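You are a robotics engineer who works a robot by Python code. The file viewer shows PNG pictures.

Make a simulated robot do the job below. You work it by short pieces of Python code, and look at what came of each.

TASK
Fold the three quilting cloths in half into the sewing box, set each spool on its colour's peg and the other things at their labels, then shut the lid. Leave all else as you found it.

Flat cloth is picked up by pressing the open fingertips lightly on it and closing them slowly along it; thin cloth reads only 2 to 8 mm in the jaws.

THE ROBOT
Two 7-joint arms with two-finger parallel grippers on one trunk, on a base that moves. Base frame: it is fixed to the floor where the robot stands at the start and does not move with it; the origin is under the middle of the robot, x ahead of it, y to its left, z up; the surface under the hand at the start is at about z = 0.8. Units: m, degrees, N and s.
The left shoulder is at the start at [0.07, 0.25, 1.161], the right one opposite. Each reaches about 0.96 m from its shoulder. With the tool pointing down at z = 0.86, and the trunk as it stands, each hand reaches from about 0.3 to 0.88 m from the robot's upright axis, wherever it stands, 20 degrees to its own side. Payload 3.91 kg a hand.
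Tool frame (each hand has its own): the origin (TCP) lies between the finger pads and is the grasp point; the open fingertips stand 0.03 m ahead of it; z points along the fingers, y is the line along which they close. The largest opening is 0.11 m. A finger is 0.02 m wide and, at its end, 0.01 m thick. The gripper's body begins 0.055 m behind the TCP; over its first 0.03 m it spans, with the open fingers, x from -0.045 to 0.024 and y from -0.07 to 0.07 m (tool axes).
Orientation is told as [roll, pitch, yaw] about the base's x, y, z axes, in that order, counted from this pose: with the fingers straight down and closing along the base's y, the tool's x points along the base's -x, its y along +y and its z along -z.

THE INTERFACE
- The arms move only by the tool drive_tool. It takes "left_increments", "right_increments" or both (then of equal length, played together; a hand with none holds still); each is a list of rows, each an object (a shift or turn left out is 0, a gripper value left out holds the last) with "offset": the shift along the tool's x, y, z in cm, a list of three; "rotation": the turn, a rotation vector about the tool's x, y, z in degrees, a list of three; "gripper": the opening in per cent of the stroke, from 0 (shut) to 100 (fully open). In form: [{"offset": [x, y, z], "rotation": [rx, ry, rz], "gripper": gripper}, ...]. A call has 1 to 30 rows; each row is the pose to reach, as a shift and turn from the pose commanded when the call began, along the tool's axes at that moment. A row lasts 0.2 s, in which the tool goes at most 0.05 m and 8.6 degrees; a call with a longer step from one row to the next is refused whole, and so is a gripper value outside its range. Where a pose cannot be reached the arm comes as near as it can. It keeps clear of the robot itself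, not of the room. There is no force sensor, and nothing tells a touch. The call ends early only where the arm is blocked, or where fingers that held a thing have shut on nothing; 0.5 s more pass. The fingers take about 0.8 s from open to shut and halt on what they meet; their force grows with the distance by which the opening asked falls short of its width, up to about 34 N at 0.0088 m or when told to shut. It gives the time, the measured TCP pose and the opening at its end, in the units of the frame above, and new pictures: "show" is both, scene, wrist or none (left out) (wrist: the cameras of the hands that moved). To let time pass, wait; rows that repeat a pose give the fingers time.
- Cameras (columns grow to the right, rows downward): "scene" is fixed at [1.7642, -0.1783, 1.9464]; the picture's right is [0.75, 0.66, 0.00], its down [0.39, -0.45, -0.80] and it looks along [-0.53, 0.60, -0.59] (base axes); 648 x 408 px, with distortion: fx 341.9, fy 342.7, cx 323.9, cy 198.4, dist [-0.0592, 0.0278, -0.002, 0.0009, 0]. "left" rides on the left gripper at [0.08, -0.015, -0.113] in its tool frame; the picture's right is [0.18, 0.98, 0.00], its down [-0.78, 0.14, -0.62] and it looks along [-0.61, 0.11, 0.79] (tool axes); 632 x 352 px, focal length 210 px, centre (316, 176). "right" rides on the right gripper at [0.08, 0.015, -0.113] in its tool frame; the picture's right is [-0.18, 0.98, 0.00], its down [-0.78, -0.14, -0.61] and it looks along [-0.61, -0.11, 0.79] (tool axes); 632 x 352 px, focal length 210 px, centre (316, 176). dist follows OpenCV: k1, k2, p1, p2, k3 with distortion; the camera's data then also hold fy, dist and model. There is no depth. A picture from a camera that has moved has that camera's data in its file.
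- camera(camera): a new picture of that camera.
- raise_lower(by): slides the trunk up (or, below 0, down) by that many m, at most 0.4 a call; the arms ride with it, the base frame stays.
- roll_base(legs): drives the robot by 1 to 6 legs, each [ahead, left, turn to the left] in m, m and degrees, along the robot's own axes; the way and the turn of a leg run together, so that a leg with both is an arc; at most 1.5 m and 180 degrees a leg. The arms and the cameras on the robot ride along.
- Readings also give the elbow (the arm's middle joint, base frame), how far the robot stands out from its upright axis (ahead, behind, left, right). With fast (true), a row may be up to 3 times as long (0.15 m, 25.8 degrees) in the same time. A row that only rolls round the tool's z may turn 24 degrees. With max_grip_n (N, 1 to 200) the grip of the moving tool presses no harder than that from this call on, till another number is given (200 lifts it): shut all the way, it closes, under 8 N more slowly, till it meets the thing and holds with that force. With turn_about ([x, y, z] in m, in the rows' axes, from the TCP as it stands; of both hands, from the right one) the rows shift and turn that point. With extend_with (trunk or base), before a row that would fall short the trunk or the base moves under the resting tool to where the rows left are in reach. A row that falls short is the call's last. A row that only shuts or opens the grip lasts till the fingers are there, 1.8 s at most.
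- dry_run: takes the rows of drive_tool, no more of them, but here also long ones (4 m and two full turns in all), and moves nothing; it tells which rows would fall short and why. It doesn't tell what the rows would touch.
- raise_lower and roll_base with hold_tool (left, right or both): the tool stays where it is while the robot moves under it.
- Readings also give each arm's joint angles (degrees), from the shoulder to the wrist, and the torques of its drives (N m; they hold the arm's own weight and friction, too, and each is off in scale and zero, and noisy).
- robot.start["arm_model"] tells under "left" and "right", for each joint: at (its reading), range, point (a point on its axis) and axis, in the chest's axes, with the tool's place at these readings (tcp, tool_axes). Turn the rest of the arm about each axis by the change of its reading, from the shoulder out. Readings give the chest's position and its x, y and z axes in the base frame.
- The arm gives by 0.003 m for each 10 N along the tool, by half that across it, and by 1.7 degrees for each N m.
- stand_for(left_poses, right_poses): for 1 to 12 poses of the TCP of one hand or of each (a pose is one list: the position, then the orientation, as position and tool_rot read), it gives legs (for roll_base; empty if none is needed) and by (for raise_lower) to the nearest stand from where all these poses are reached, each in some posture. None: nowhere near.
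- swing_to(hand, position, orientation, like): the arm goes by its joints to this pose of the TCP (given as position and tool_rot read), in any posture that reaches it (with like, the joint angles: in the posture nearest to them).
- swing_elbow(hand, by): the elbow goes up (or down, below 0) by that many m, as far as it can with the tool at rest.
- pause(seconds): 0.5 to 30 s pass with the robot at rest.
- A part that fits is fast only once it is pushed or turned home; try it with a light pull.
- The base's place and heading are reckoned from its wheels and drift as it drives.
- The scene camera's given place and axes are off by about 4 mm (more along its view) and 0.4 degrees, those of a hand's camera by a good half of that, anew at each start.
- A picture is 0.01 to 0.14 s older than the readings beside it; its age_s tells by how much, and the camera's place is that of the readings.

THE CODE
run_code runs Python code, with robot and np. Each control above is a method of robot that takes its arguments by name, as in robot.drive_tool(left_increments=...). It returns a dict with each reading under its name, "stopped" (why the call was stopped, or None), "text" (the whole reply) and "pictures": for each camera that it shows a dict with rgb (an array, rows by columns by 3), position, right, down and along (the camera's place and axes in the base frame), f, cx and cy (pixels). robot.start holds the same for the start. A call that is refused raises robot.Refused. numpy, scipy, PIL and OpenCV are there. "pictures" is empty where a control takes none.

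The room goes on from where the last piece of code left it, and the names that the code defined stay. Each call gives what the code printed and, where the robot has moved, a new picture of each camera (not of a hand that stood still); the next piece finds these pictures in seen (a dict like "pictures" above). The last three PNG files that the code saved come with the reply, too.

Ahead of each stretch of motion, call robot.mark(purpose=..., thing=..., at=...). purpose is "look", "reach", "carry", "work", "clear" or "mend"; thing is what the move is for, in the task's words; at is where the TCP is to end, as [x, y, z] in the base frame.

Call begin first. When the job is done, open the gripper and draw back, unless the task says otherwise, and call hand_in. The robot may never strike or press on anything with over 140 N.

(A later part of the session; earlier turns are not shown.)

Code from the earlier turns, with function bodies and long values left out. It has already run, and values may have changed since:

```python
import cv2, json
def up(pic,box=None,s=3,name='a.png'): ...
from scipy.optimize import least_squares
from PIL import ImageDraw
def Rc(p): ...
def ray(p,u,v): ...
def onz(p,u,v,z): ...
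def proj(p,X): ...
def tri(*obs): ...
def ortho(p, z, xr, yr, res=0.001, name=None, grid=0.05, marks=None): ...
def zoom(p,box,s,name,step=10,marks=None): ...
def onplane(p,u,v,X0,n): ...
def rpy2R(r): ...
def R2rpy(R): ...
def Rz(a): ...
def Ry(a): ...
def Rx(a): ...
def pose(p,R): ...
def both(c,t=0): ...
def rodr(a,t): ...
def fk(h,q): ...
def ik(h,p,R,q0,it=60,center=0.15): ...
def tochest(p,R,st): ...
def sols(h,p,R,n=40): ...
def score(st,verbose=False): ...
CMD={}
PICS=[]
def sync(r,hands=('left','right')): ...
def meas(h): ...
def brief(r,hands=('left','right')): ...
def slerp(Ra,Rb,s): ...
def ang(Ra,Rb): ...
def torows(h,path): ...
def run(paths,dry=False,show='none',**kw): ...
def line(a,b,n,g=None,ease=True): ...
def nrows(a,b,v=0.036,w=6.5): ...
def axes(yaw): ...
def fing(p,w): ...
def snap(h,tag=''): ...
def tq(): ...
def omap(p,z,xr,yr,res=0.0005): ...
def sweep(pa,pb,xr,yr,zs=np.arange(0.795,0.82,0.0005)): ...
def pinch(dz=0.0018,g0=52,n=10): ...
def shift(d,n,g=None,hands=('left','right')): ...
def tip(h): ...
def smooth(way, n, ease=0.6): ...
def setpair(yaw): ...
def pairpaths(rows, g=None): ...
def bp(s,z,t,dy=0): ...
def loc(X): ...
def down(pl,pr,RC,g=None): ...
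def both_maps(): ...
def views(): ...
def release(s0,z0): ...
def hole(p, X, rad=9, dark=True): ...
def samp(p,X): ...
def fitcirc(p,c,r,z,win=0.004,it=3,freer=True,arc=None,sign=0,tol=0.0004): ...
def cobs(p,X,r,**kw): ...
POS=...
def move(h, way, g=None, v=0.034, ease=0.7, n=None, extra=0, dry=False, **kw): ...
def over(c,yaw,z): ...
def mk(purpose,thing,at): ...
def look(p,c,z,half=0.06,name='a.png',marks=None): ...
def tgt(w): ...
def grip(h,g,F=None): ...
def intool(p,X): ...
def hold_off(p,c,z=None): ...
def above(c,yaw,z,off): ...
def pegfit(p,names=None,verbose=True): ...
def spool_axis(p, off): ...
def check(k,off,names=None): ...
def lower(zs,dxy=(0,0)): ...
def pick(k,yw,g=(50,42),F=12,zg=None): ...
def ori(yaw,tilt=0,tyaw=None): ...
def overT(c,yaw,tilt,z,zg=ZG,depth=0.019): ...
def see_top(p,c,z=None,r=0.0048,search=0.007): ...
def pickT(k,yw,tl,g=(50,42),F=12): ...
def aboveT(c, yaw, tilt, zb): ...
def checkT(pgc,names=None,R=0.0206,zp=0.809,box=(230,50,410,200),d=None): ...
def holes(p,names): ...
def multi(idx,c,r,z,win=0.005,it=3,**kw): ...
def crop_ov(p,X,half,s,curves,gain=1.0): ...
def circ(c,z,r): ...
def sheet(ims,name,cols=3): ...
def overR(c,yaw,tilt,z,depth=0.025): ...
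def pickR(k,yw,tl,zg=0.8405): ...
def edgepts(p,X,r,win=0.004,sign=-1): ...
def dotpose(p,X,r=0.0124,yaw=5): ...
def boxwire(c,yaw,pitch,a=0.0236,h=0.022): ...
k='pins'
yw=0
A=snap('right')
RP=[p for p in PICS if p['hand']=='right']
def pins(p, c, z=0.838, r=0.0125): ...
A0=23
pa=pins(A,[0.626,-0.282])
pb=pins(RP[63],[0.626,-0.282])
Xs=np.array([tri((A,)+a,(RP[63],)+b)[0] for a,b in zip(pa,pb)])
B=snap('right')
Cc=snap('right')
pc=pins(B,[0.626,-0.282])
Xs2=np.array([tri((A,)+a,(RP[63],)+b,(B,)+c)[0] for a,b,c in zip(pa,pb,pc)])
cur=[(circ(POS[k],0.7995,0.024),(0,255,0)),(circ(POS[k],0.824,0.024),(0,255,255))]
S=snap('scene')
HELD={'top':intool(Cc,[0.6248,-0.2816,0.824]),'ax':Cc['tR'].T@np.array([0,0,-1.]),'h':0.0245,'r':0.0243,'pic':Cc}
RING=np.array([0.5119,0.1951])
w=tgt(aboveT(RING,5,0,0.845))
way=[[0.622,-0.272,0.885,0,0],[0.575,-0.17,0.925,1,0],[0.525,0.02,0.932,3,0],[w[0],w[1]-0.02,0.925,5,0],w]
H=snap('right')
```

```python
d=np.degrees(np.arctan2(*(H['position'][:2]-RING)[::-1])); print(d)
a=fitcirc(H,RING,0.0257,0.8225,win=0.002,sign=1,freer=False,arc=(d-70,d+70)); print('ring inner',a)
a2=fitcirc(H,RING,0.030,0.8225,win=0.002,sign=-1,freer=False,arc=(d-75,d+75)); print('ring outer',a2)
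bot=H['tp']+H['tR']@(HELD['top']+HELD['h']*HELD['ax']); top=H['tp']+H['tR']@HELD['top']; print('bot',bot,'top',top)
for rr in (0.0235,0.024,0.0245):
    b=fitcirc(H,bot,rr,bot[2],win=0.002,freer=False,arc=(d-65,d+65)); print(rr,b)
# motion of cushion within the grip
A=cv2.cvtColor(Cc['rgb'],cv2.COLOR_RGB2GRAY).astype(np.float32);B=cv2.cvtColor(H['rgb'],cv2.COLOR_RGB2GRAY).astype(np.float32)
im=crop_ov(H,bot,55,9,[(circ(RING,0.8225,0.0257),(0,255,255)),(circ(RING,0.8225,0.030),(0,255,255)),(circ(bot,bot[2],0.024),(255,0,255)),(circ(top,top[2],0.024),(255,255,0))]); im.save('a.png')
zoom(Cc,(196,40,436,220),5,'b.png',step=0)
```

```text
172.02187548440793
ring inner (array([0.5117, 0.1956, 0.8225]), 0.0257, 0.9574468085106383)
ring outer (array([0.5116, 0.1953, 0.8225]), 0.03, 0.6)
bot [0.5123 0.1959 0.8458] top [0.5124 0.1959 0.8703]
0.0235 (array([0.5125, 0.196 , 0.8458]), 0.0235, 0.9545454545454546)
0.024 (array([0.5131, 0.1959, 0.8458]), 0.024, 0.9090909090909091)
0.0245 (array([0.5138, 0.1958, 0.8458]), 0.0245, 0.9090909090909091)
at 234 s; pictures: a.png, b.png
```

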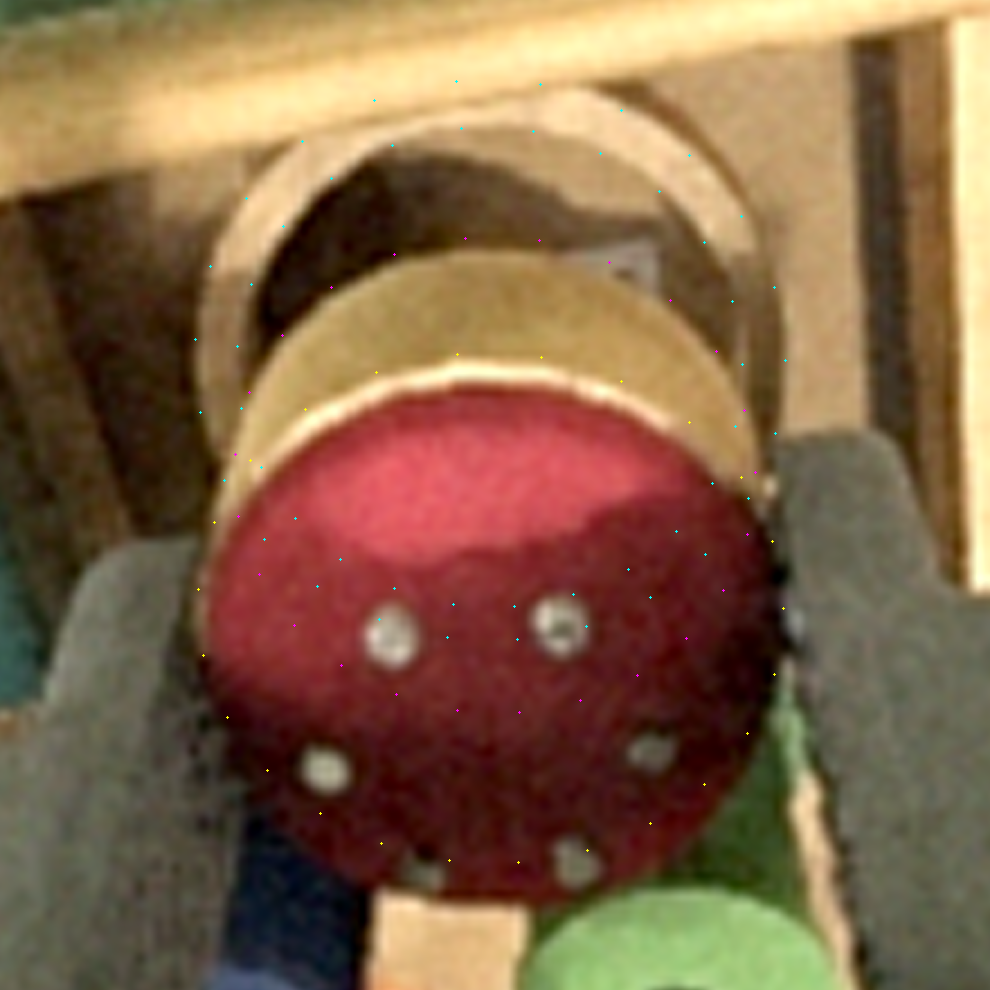

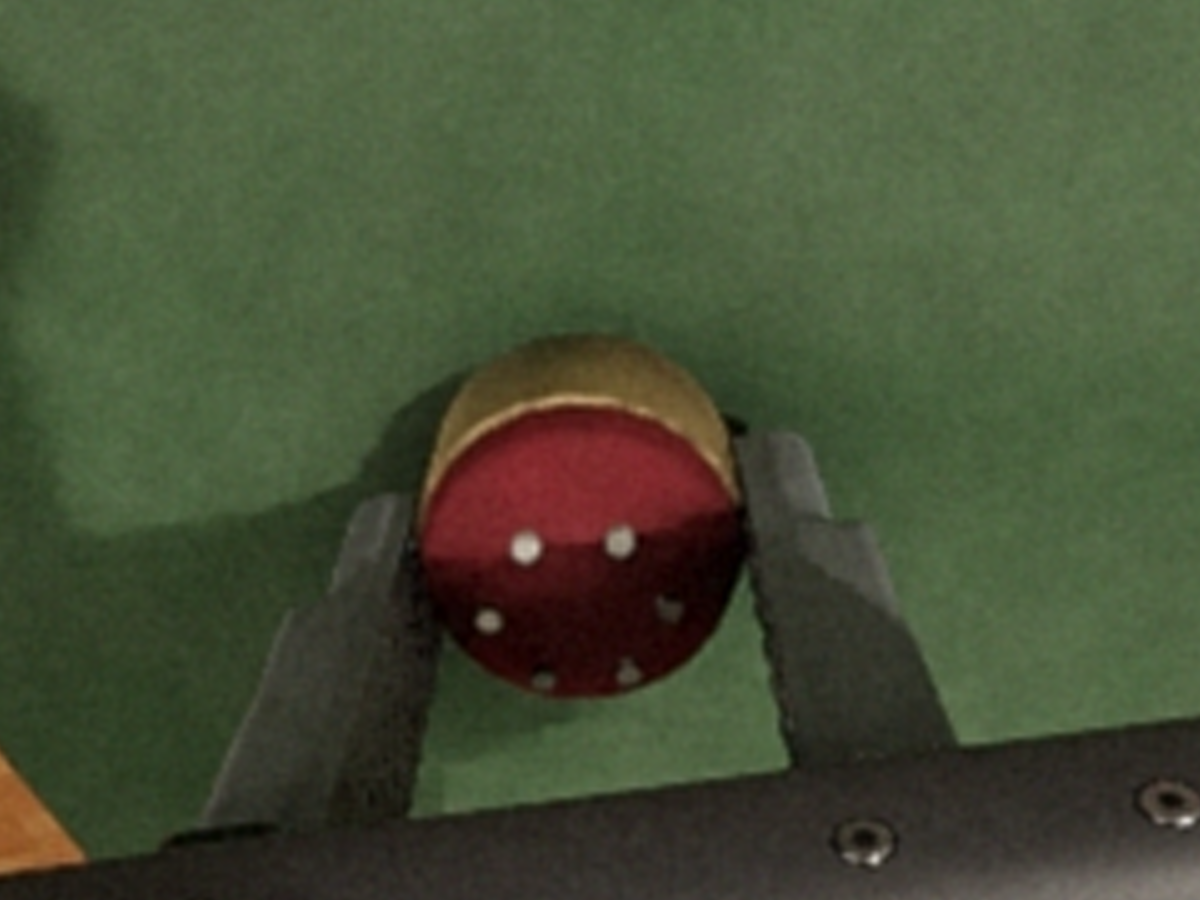

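```python
mk('carry','pincushion',[0.513,0.1985,0.857])
r=lower([0.880,0.8705],dxy=(-0.0008,-0.0003))
H=snap('right')
a=fitcirc(H,RING,0.0257,0.8225,win=0.0015,sign=1,freer=False,arc=(d-70,d+70)); print('ring inner',a)
bot=H['tp']+H['tR']@(HELD['top']+HELD['h']*HELD['ax']); print(bot)
im=crop_ov(H,bot,55,9,[(circ(RING,0.8225,0.0257),(0,255,255)),(circ(RING,0.8225,0.030),(0,255,255))]); im.save('a.png')
```

```text
t 234.8 stopped None
  right [0.5131 0.1975 0.8717] [-0.1, 0.1, 5.0] w 0.0468 err mm [-0.1 -1.1  1.2] q [  88.   -2. -103.   71.  -87.   77. -113.]
ring inner (array([0.5118, 0.1954, 0.8225]), 0.0257, 0.8936170212765957)
[0.5117 0.1952 0.8259]
at 235 s; pictures: scene, right, a.png
```

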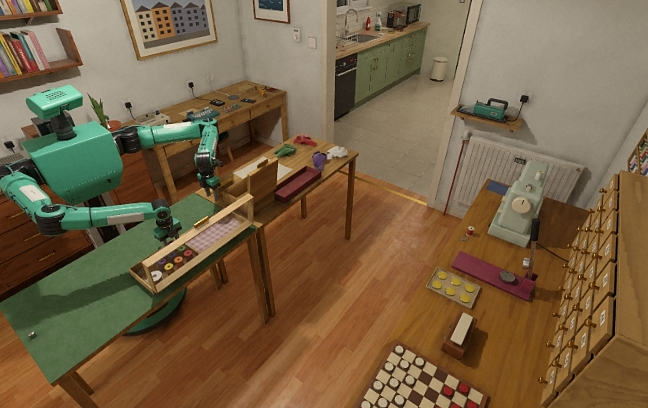

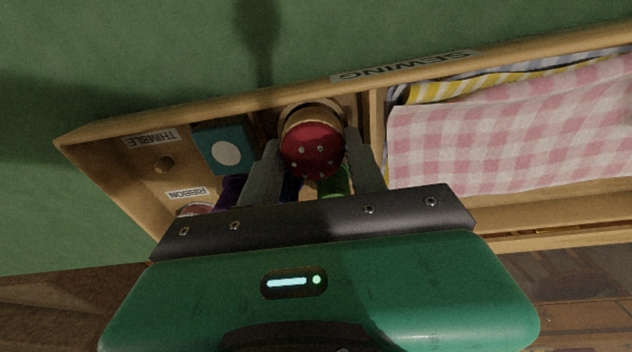

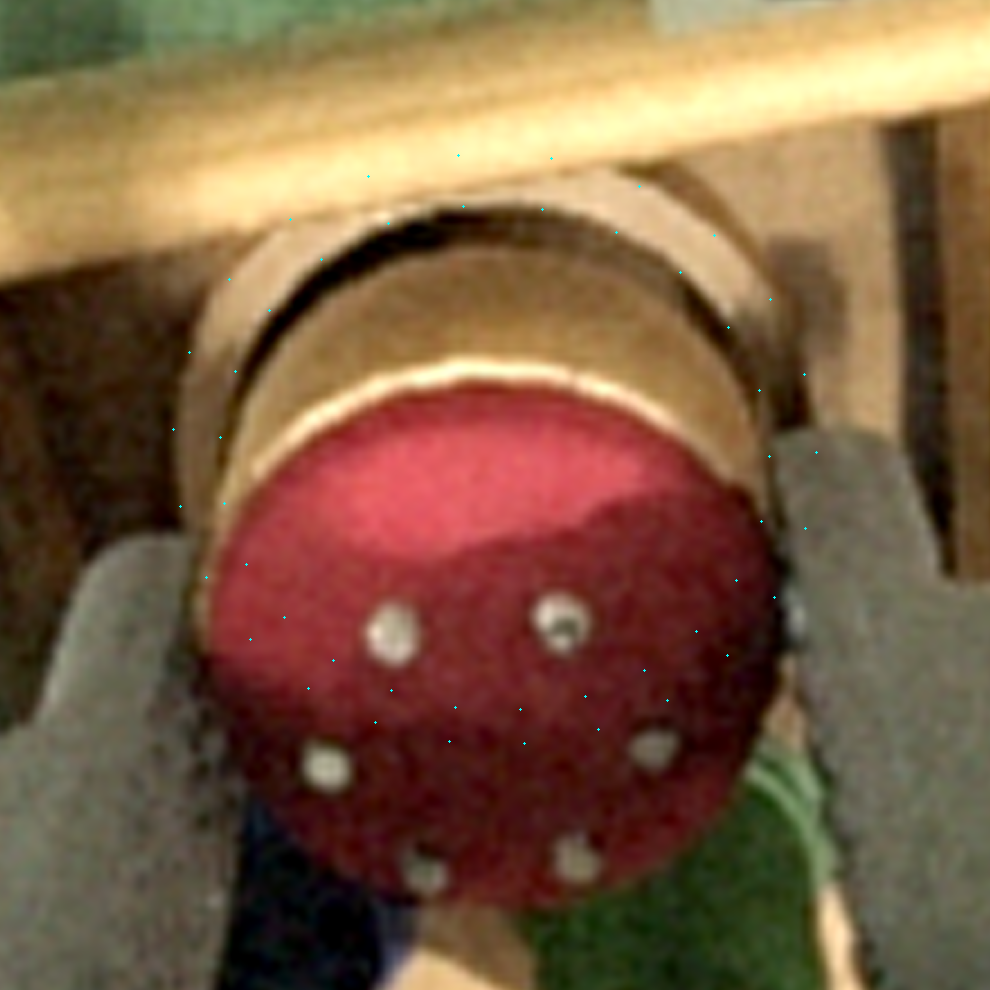

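```python
r=lower([0.866,0.861,0.8555],dxy=(-0.0002,0.0002))
H=snap('right')
a=fitcirc(H,RING,0.0257,0.8225,win=0.0015,sign=1,freer=False,arc=(d-70,d+70)); print('ring inner',a)
bot=H['tp']+H['tR']@(HELD['top']+HELD['h']*HELD['ax']); print(bot)
zoom(H,(246,70,376,190),8,'a.png',step=0)
```

```text
t 235.8 stopped None
  right [0.5129 0.1979 0.8569] [-0.2, 0.1, 4.9] w 0.0468 err mm [-0.1 -0.9  1.4] q [  87.   -2. -104.   70.  -88.   76. -113.]
ring inner (array([0.5113, 0.1952, 0.8225]), 0.0257, 0.851063829787234)
[0.5115 0.1955 0.8111]
at 236 s; pictures: scene, right, a.png
```

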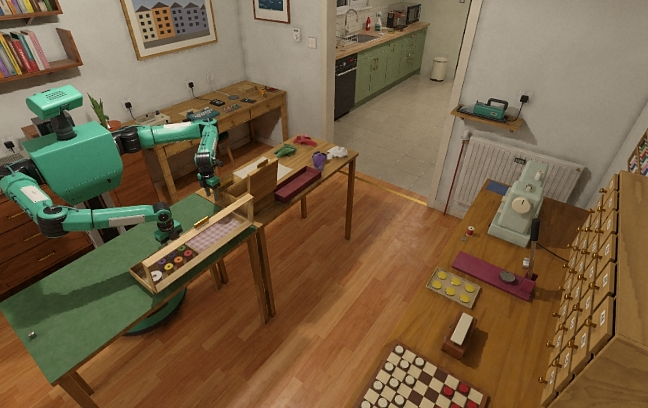

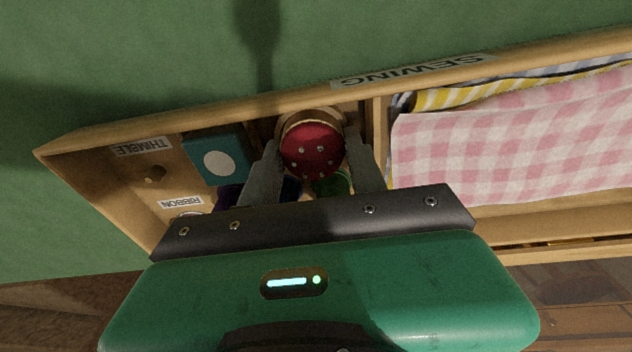

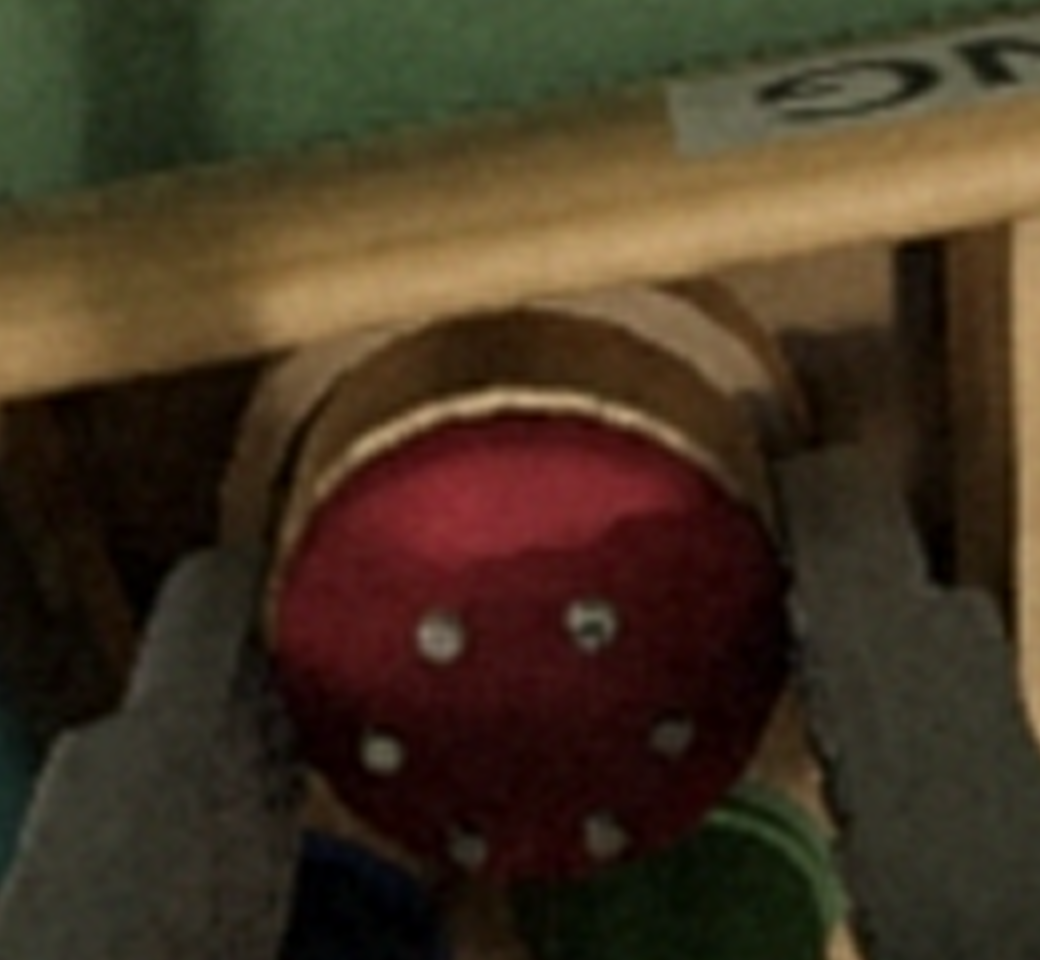

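```python
RP=[p for p in PICS if p.get('hand')=='right']
print(len(RP))
def best(X,n=12,minu=30):
    out=[]
    for i,p in enumerate(RP):
        if 'tp' not in p: continue
        u,v=proj(p,np.array([X]))[0]; dd=np.linalg.norm(p['position']-X)
        if (np.array(X)-p['position'])@p['along']>0 and minu<u<632-minu and 12<v<200: out.append((round(dd,3),i,int(u),int(v)))
    return sorted(out)[:n]
TH=np.array([0.518,-0.387,0.812]); PG=np.array([0.539,0.043,0.82])
print(best(TH,20)); print(best(PG,30))
```

```text
82
[(np.float64(0.204), 36, 261, 161), (np.float64(0.211), 40, 207, 145), (np.float64(0.23), 17, 512, 170), (np.float64(0.23), 18, 511, 170), (np.float64(0.23), 19, 511, 170), (np.float64(0.238), 35, 266, 141), (np.float64(0.244), 39, 219, 122), (np.float64(0.296), 16, 457, 120), (np.float64(0.372), 20, 420, 97), (np.float64(0.621), 0, 135, 160)]
[(np.float64(0.197), 43, 87, 25), (np.float64(0.197), 44, 88, 26), (np.float64(0.2), 74, 227, 166), (np.float64(0.2), 75, 227, 166), (np.float64(0.202), 72, 226, 168), (np.float64(0.211), 73, 230, 157), (np.float64(0.213), 42, 112, 17), (np.float64(0.215), 46, 431, 148), (np.float64(0.226), 29, 286, 193), (np.float64(0.228), 71, 238, 149), (np.float64(0.243), 28, 288, 180), (np.float64(0.244), 45, 414, 122), (np.float64(0.246), 81, 150, 179), (np.float64(0.255), 80, 160, 169), (np.float64(0.261), 27, 291, 169), (np.float64(0.269), 79, 170, 157), (np.float64(0.272), 47, 81, 19), (np.float64(0.293), 37, 299, 198), (np.float64(0.437), 0, 326, 138), (np.float64(0.479), 5, 453, 193)]
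at 236 s; pictures: none, as the robot has not moved
```

```python
def crops(X,idx,half=22,s=9,curves=[]):
    ims=[]
    for i in idx:
        im=crop_ov(RP[i],X,half,s,curves); ImageDraw.Draw(im).text((3,3),str(i)+' '+str(np.round(RP[i]['position'],3)),fill=(255,255,0)); ims.append(im)
    return ims
sheet(crops(TH,[36,40,17,35,39,16],curves=[(circ(TH,0.7995,0.01),(255,0,255)),(circ(TH,0.822,0.008),(0,255,255))]),'a.png')
sheet(crops(PG,[43,74,73,46,45,71,81,80,79],half=18,s=11,curves=[(circ(PG,0.809,0.006),(255,0,255)),(circ(PG,0.826,0.004),(0,255,255))]),'b.png')
```

```text
at 236 s; pictures: a.png, b.png
```

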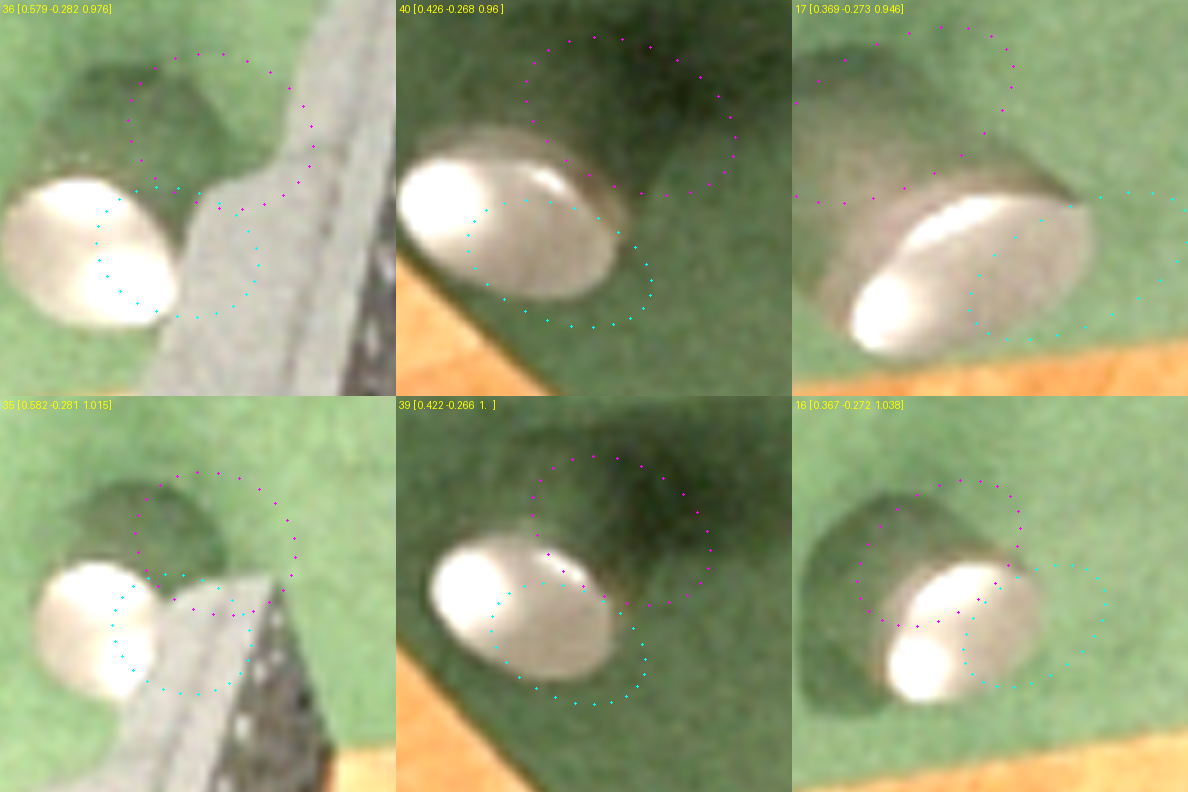

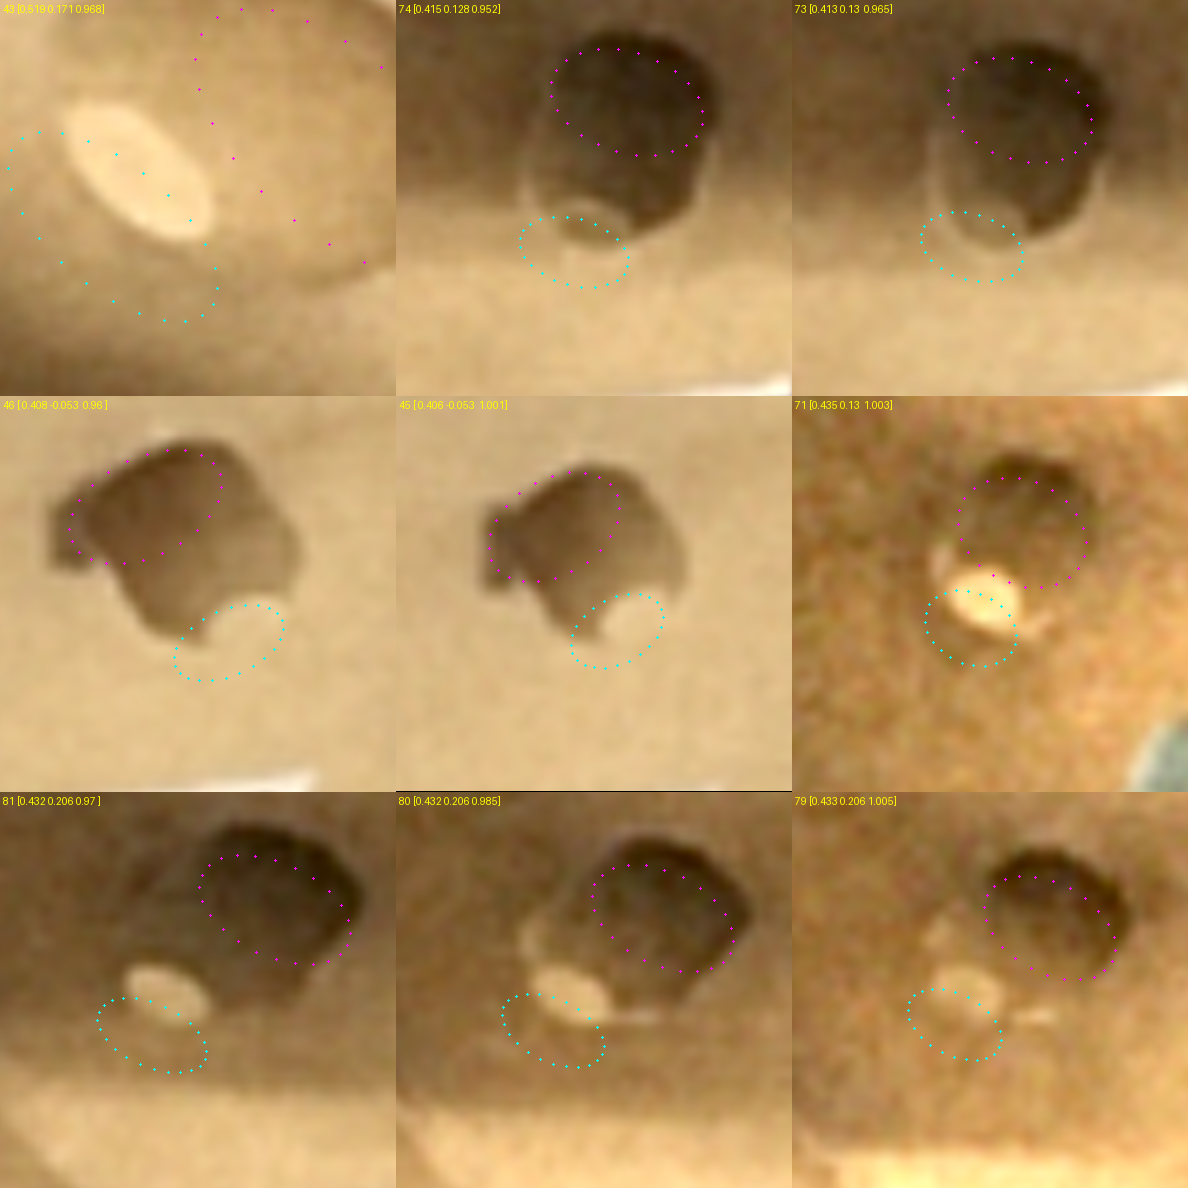

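```python
def obs(X,s,D): return [(RP[i],*(proj(RP[i],np.array([X]))[0]+(np.array(q)-198)/s)) for i,q in D.items()]
oT=obs(TH,9,{36:(90,252),40:(111,225),17:(180,272),35:(100,236),39:(127,212),16:(173,236)})
oP=obs(PG,11,{43:(140,172),74:(195,224),71:(193,204),81:(167,202),80:(175,203),79:(174,198),46:(243,232),45:(236,224)})
def tri2(o):
    f=lambda X:np.concatenate([proj(p,X[None])[0]-[u,v] for p,u,v in o]); s=least_squares(f,np.array([0.53,0,0.82])*[1,0,1]+[0,o[0][0]['position'][1]-0.1,0]); return s.x,f(s.x).round(1)
for o in (oT,oP):
    X,e=tri2(o); print(X,e)
    for p,u,v in o: print('   ',onz(p,u,v,X[2]), np.round(R2rpy(p['tR']),0))
```

```text
[ 0.5097 -0.3863  0.8229] [ 0.2  0.9 -0.2 -2.1  1.7  0.4  1.   1.   0.3 -2.3  0.5  0.1]
    [ 0.5097 -0.3854  0.8229] [ -0.   0. -85.]
    [ 0.5117 -0.3877  0.8229] [  0. -10.  -5.]
    [ 0.5082 -0.3858  0.8229] [  0.   0. -85.]
    [ 0.5089 -0.3851  0.8229] [ -0.  -0. -85.]
    [ 0.5119 -0.3882  0.8229] [  0. -10.  -5.]
    [ 0.5091 -0.3862  0.8229] [  0.   0. -86.]
[0.5373 0.0444 0.8243] [-0.4  0.5 -0.2 -0.3  0.1  0.2  0.3  1.1 -0.1  0.7  0.4  0.8  0.2 -1.5 -0.  -1.5]
    [0.5371 0.0448 0.8243] [  0. -10.   5.]
    [0.5377 0.0444 0.8243] [ -0. -10.   5.]
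    [0.5372 0.0444 0.8243] [ 0. -0.  5.]
    [0.5361 0.0449 0.8243] [-0.  0.  5.]
    [0.5365 0.045  0.8243] [-0.  0.  5.]
    [0.5363 0.0446 0.8243] [-0.  0.  5.]
    [0.5391 0.0448 0.8243] [  0. -10.   5.]
    [0.5392 0.045  0.8243] [  0. -10.   5.]
at 236 s; pictures: none, as the robot has not moved
```

```python
TH=np.array([0.510,-0.3866,0.823]); PG=np.array([0.537,0.0446,0.8243])
yw=-20
w=tgt(overT(TH,yw,0,0.875)); print(w)
p0=CMD['right'][0]
way=[[p0[0],p0[1],0.895,5,0],[p0[0],p0[1]-0.04,0.925,4,0],[0.51,-0.1,0.93,-7,0],[w[0],w[1]+0.03,0.905,yw,0],w]
move('right',way,dry=True)
move('right',way+[w[:2]+[0.84,yw,0]],dry=True)
```

```text
[np.float64(0.511518242300984), np.float64(-0.3830266454963496), np.float64(0.8745), -20, 0]
every row is in reach
every row is in reach
at 236 s; pictures: scene
```

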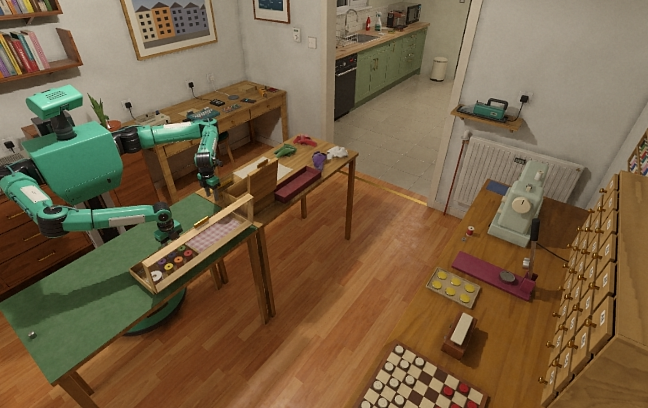

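```python
mk('clear','pincushion',[p0[0],p0[1],0.895])
r=grip('right',51)
H1=snap('right'); zoom(H1,(246,70,376,190),6,'b.png',step=0)
mk('reach','thimble',w)
r=move('right',way,v=0.036)
H=snap('right'); 
t=see_top if False else None
crop_ov(H,TH-[0,0,0.01],40,12,[(circ(TH,0.823,0.009),(0,255,255)),(circ(TH,0.7995,0.01),(255,0,255))]).save('a.png')
```

```text
t 236.4 stopped None
  right [0.5126 0.1978 0.8565] [-0.1, 0.0, 5.0] w 0.0558 err mm [-0.4 -1.   1. ] q [  87.   -2. -104.   70.  -88.   76. -113.]
t 241.2 stopped None
  right [ 0.5108 -0.3845  0.8751] [0.1, 0.1, -19.9] w 0.0558 err mm [-0.7 -1.5  0.6] q [  92.   63. -106.   89.  -89.   75. -135.]
at 241 s; pictures: scene, right, b.png, a.png
```

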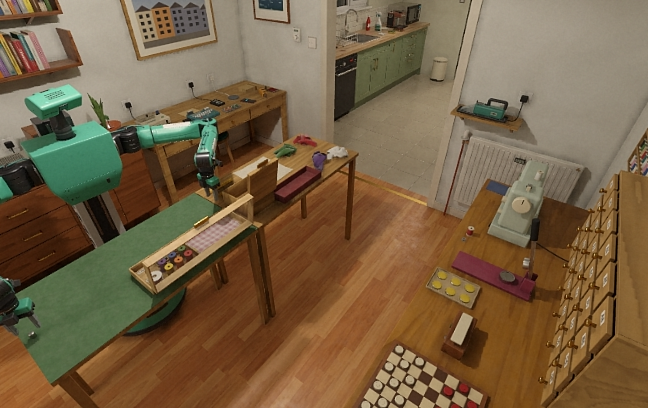

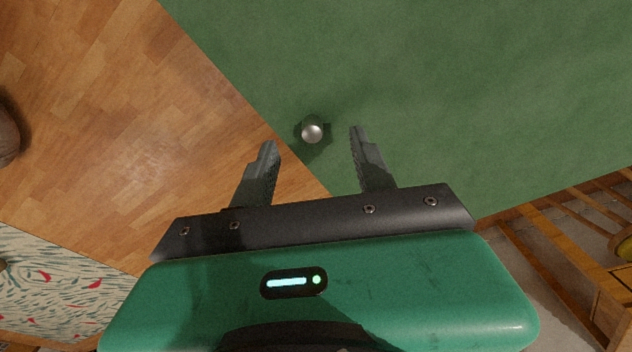

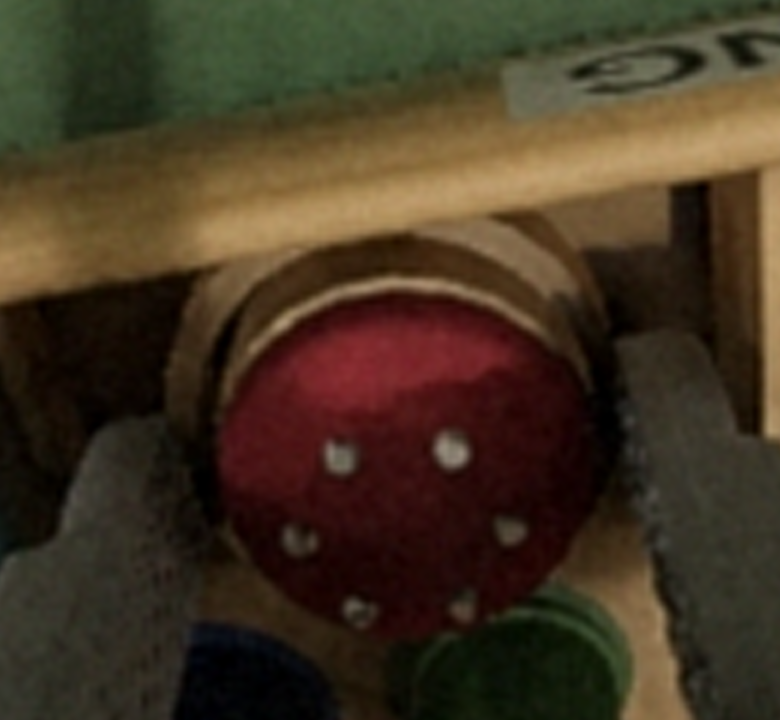

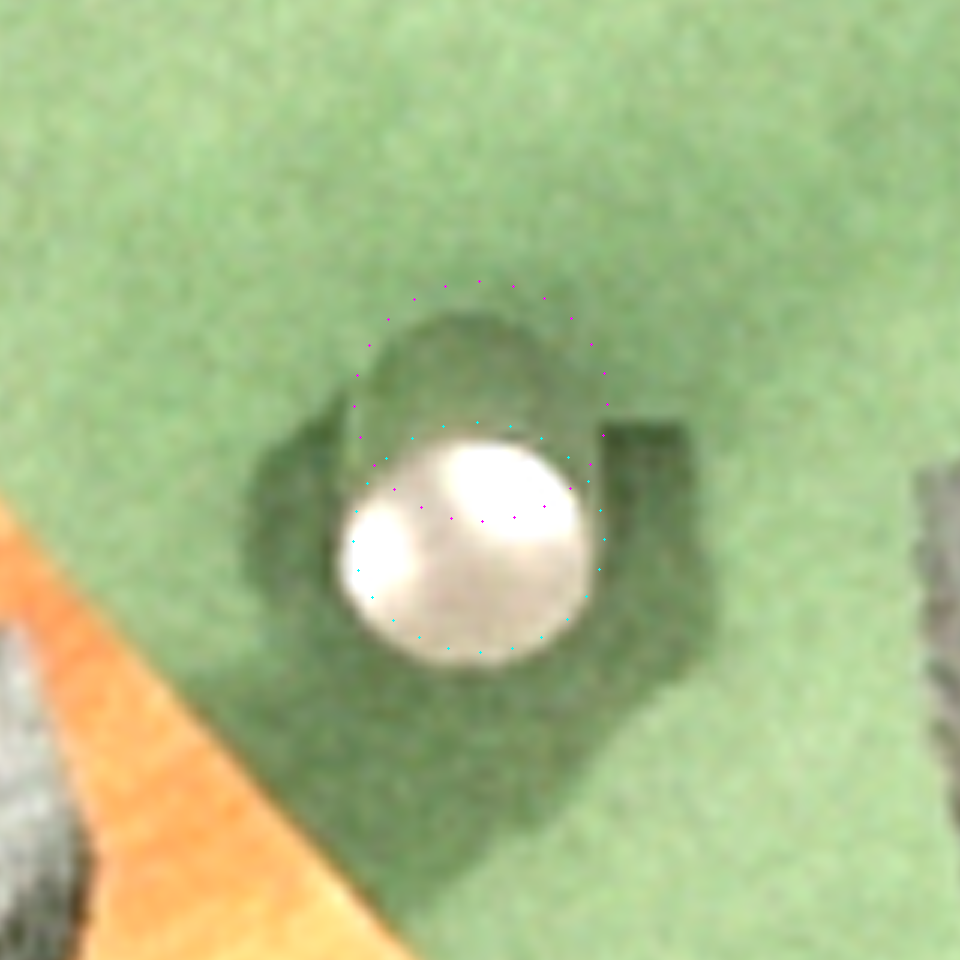

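```python
f=fitcirc(H,TH,0.009,0.823,win=0.003,sign=-1); print(f)
Hh=H
c=f[0]
w=tgt(overT(c,yw,0,0.8395)); print(np.round(w,4))
mk('reach','thimble',w)
r=move('right',[w[:2]+[0.858,yw,0],w],g=(48,30),n=4)
B=snap('right')
f2=fitcirc(B,c,0.009,0.823,win=0.003,sign=-1); print(f2, 'in tool',intool(B,f2[0]))
X,e=tri((Hh,*proj(Hh,f[0][None])[0]),(B,*proj(B,f2[0][None])[0])); print(X,e)
crop_ov(B,c-[0,0,0.01],45,11,[(circ(f2[0],0.823,f2[1]),(0,255,255)),(circ(f2[0],0.7995,0.01),(255,0,255))]).save('a.png')
```

```text
(array([ 0.5109, -0.3881,  0.823 ]), np.float64(0.008685303209569476), 1.0)
[  0.5124  -0.3845   0.839  -20.       0.    ]
t 242.8 stopped None
  right [ 0.5114 -0.3854  0.8393] [0.1, 0.0, -19.9] w 0.0348 err mm [-1.  -0.9  0.3] q [  90.   62. -109.   87.  -89.   71. -135.]
(array([ 0.5111, -0.3883,  0.823 ]), np.float64(0.008664458568365662), 0.9222222222222223) in tool [-0.0007 -0.0029  0.0163]
[ 0.51   -0.3876  0.8251] [0.0001, 0.0001]
at 243 s; pictures: scene, right, a.png
```

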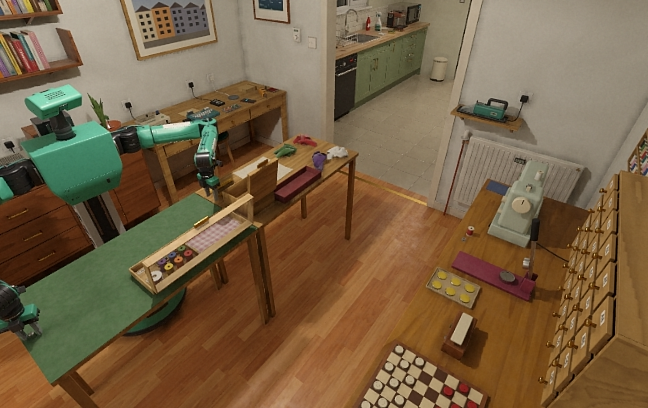

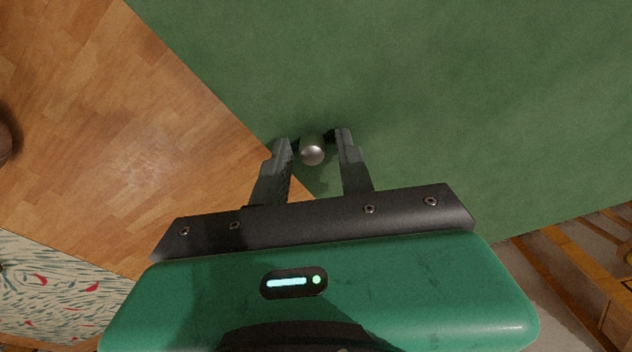

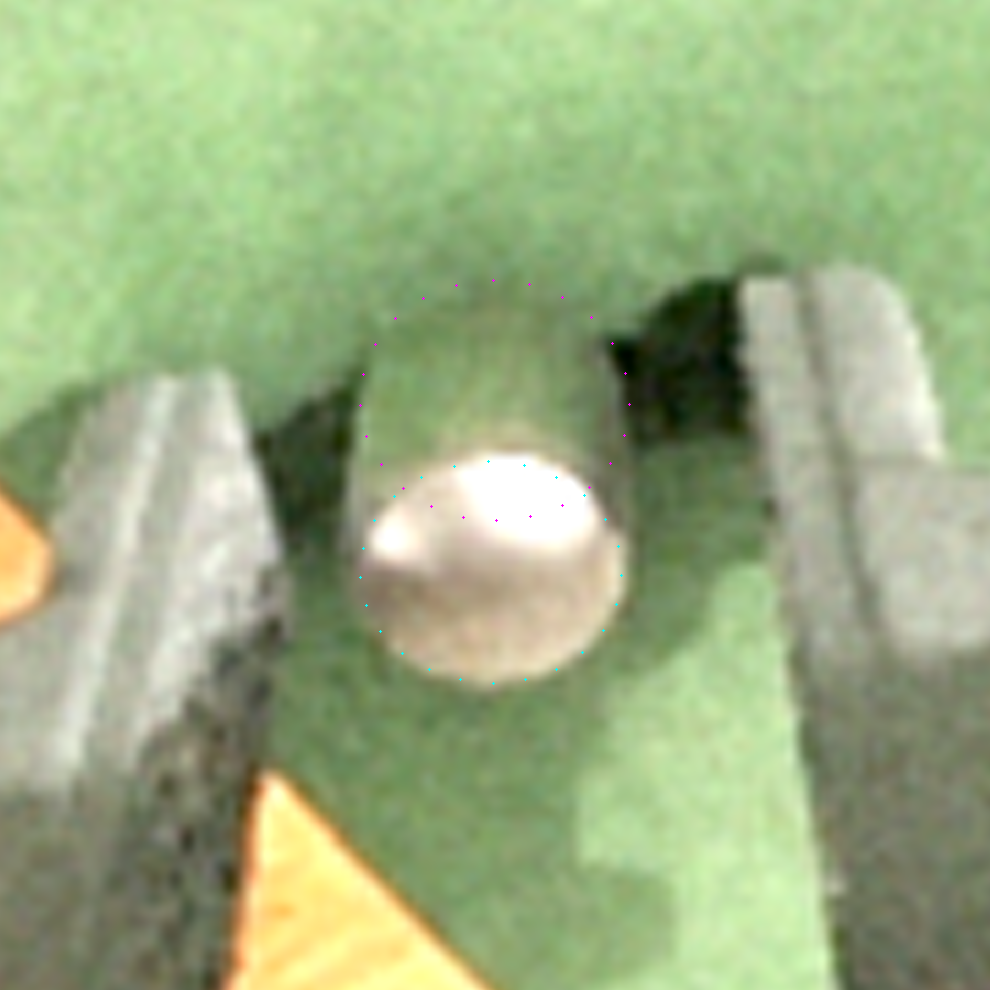

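```python
r=grip('right',0,F=10)
Cc=snap('right')
f3=fitcirc(Cc,f2[0],0.0087,0.823,win=0.002,sign=-1); print(f3,'in tool',intool(Cc,f3[0]))
dd=np.degrees(np.arctan2(*(Cc['position'][:2]-f3[0][:2])[::-1]))
for rr in (0.0095,0.01):
    print(rr,fitcirc(Cc,f3[0],rr,0.7995,win=0.002,freer=False,arc=(dd-55,dd+55)),fitcirc(Hh,f[0],rr,0.7995,win=0.003,freer=False,arc=(dd-65,dd+65)))
zoom(Cc,(272,110,352,180),13,'a.png',step=0,marks=proj(Cc,circ(f3[0],0.7995,0.0095))[::2])
```

```text
t 244.5 stopped None
  right [ 0.5123 -0.3855  0.8394] [0.0, 0.3, -19.9] w 0.0184 err mm [-0.1 -1.   0.4] q [  89.   62. -109.   87.  -89.   71. -135.]
(array([ 0.5121, -0.3871,  0.823 ]), np.float64(0.008539142364173899), 0.7333333333333333) in tool [-0.0004 -0.0015  0.0164]
0.0095 (array([ 0.5126, -0.3869,  0.7995]), 0.0095, 0.8108108108108109) (array([ 0.5112, -0.3883,  0.7995]), 0.0095, 0.9545454545454546)
0.01 (array([ 0.5132, -0.387 ,  0.7995]), 0.01, 0.8378378378378378) (array([ 0.5117, -0.3886,  0.7995]), 0.01, 0.9090909090909091)
at 244 s; pictures: scene, right, a.png
```

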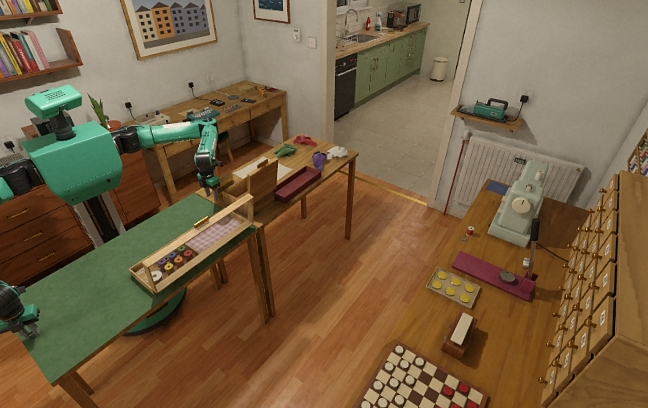

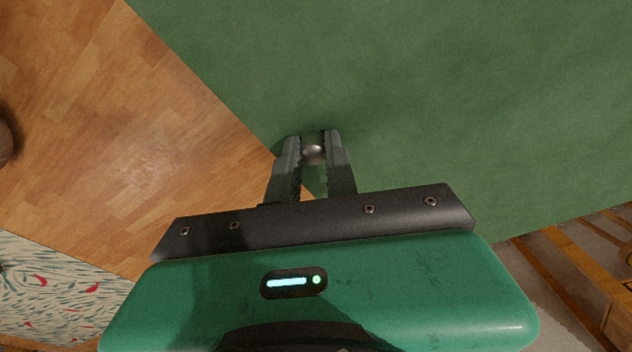

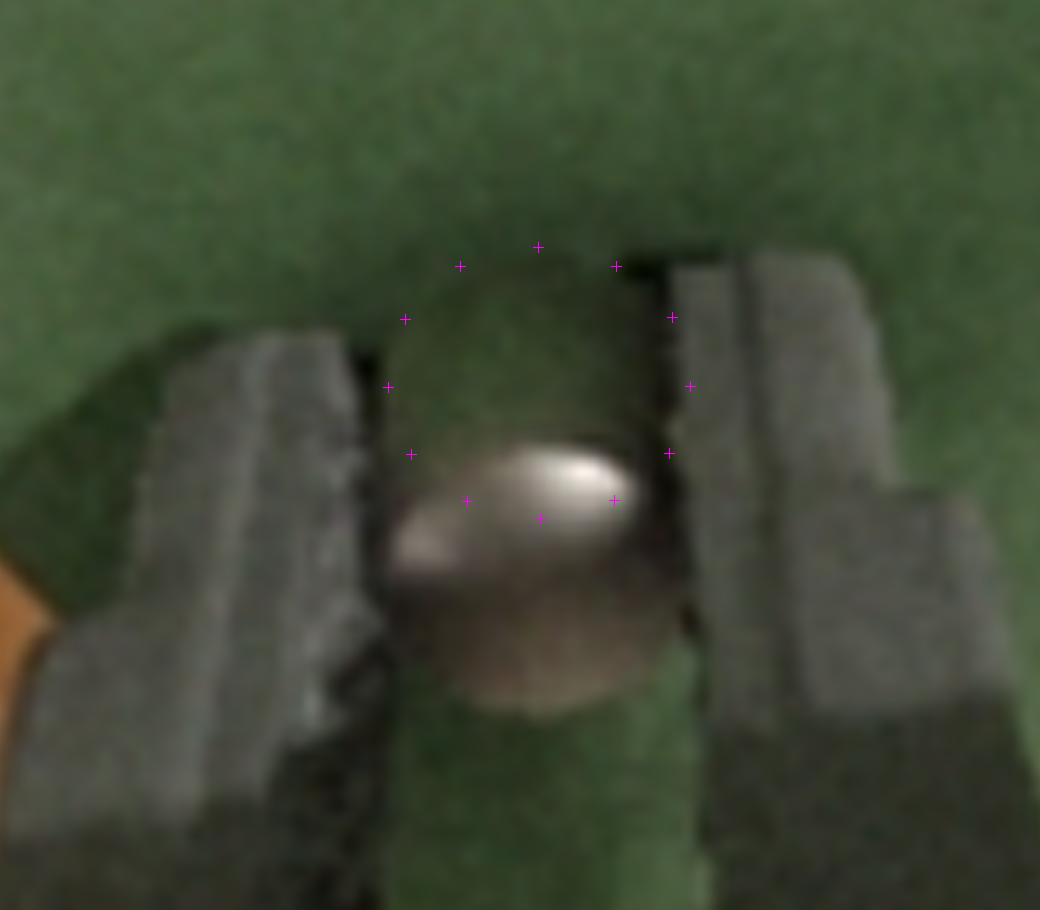

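```python
HELD={'top':intool(Cc,[0.5123,-0.387,0.823]),'ax':Cc['tR'].T@np.array([0,0,-1.]),'h':0.0235,'r':0.0095,'pic':Cc}
w=tgt(aboveT(PG,5,0,0.840)); print(np.round(w,4))
way=[[0.513,-0.375,0.875,yw,0],[0.52,-0.27,0.905,-13,0],[0.533,-0.06,0.915,1,0],[w[0],w[1]-0.012,0.903,5,0],w]
move('right',way,dry=True)
mk('carry','thimble',w)
r=move('right',way)
H=snap('right'); 
bot=H['tp']+H['tR']@(HELD['top']+HELD['h']*HELD['ax']); top=H['tp']+H['tR']@HELD['top']; print(bot,top)
crop_ov(H,bot,45,11,[(circ(PG,0.809,0.0065),(0,255,255)),(circ(PG,0.8243,0.003),(0,255,255)),(circ(bot,bot[2],0.0095),(255,0,255)),(circ(top,top[2],0.0087),(255,255,0))]).save('a.png')
```

```text
[0.537  0.0475 0.8794 5.     0.    ]
every row is in reach
t 248.0 stopped None
  right [0.5364 0.0473 0.8807] [0.0, -0.1, 5.1] w 0.0184 err mm [-0.6 -0.2  1.3] q [  90.   18. -104.   84.  -88.   76. -119.]
[0.5373 0.046  0.8408] [0.5371 0.046  0.8643]
at 248 s; pictures: scene, right, a.png
```

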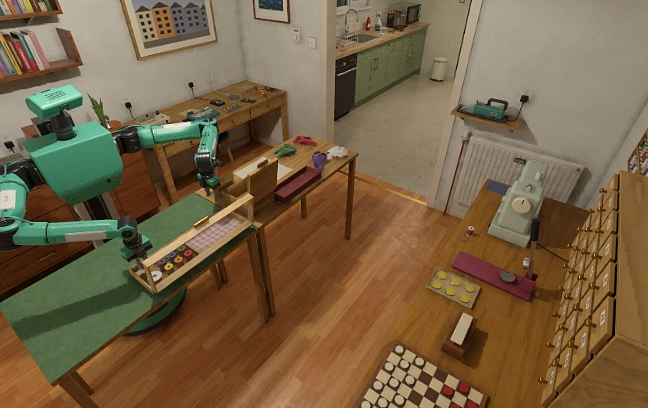

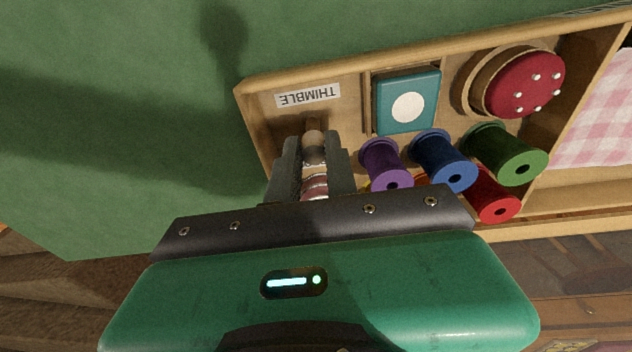

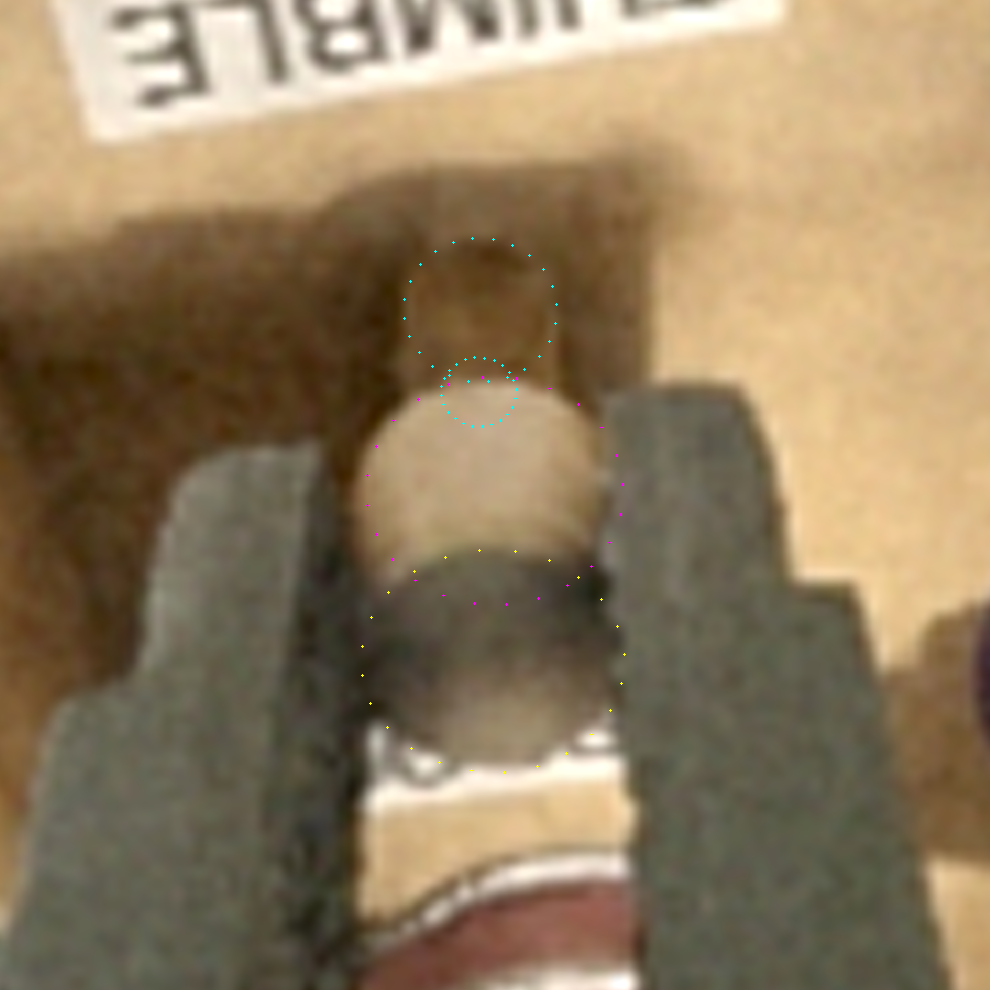

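```python
dd=np.degrees(np.arctan2(*(H['position'][:2]-bot[:2])[::-1]))
b=fitcirc(H,bot,0.0095,bot[2],win=0.002,freer=False,arc=(dd-75,dd+75),sign=-1); print(b)
print(fitcirc(H,bot,0.0095,bot[2],win=0.002,freer=True,arc=(dd-85,dd+85),sign=-1))
pg=fitcirc(H,PG,0.0065,0.809,win=0.002,freer=False,arc=(dd-75,dd+75),sign=1); print(pg)
print(fitcirc(H,PG,0.0065,0.809,win=0.002,freer=True,arc=(dd-85,dd+85),sign=1))
q=dict(H); q['rgb']=np.clip(255*(H['rgb']/160.)**0.8,0,255).astype(np.uint8)
zoom(q,(290,105,340,165),16,'a.png',step=0)
```

```text
(array([0.5375, 0.0453, 0.8408]), 0.0095, 0.88)
(array([0.5375, 0.0453, 0.8408]), np.float64(0.009472213523504792), 0.8596491228070176)
(array([0.5371, 0.0439, 0.809 ]), 0.0065, 0.56)
(array([0.5347, 0.0447, 0.809 ]), np.float64(0.004214885354047808), 0.8245614035087719)
at 248 s; pictures: a.png
```

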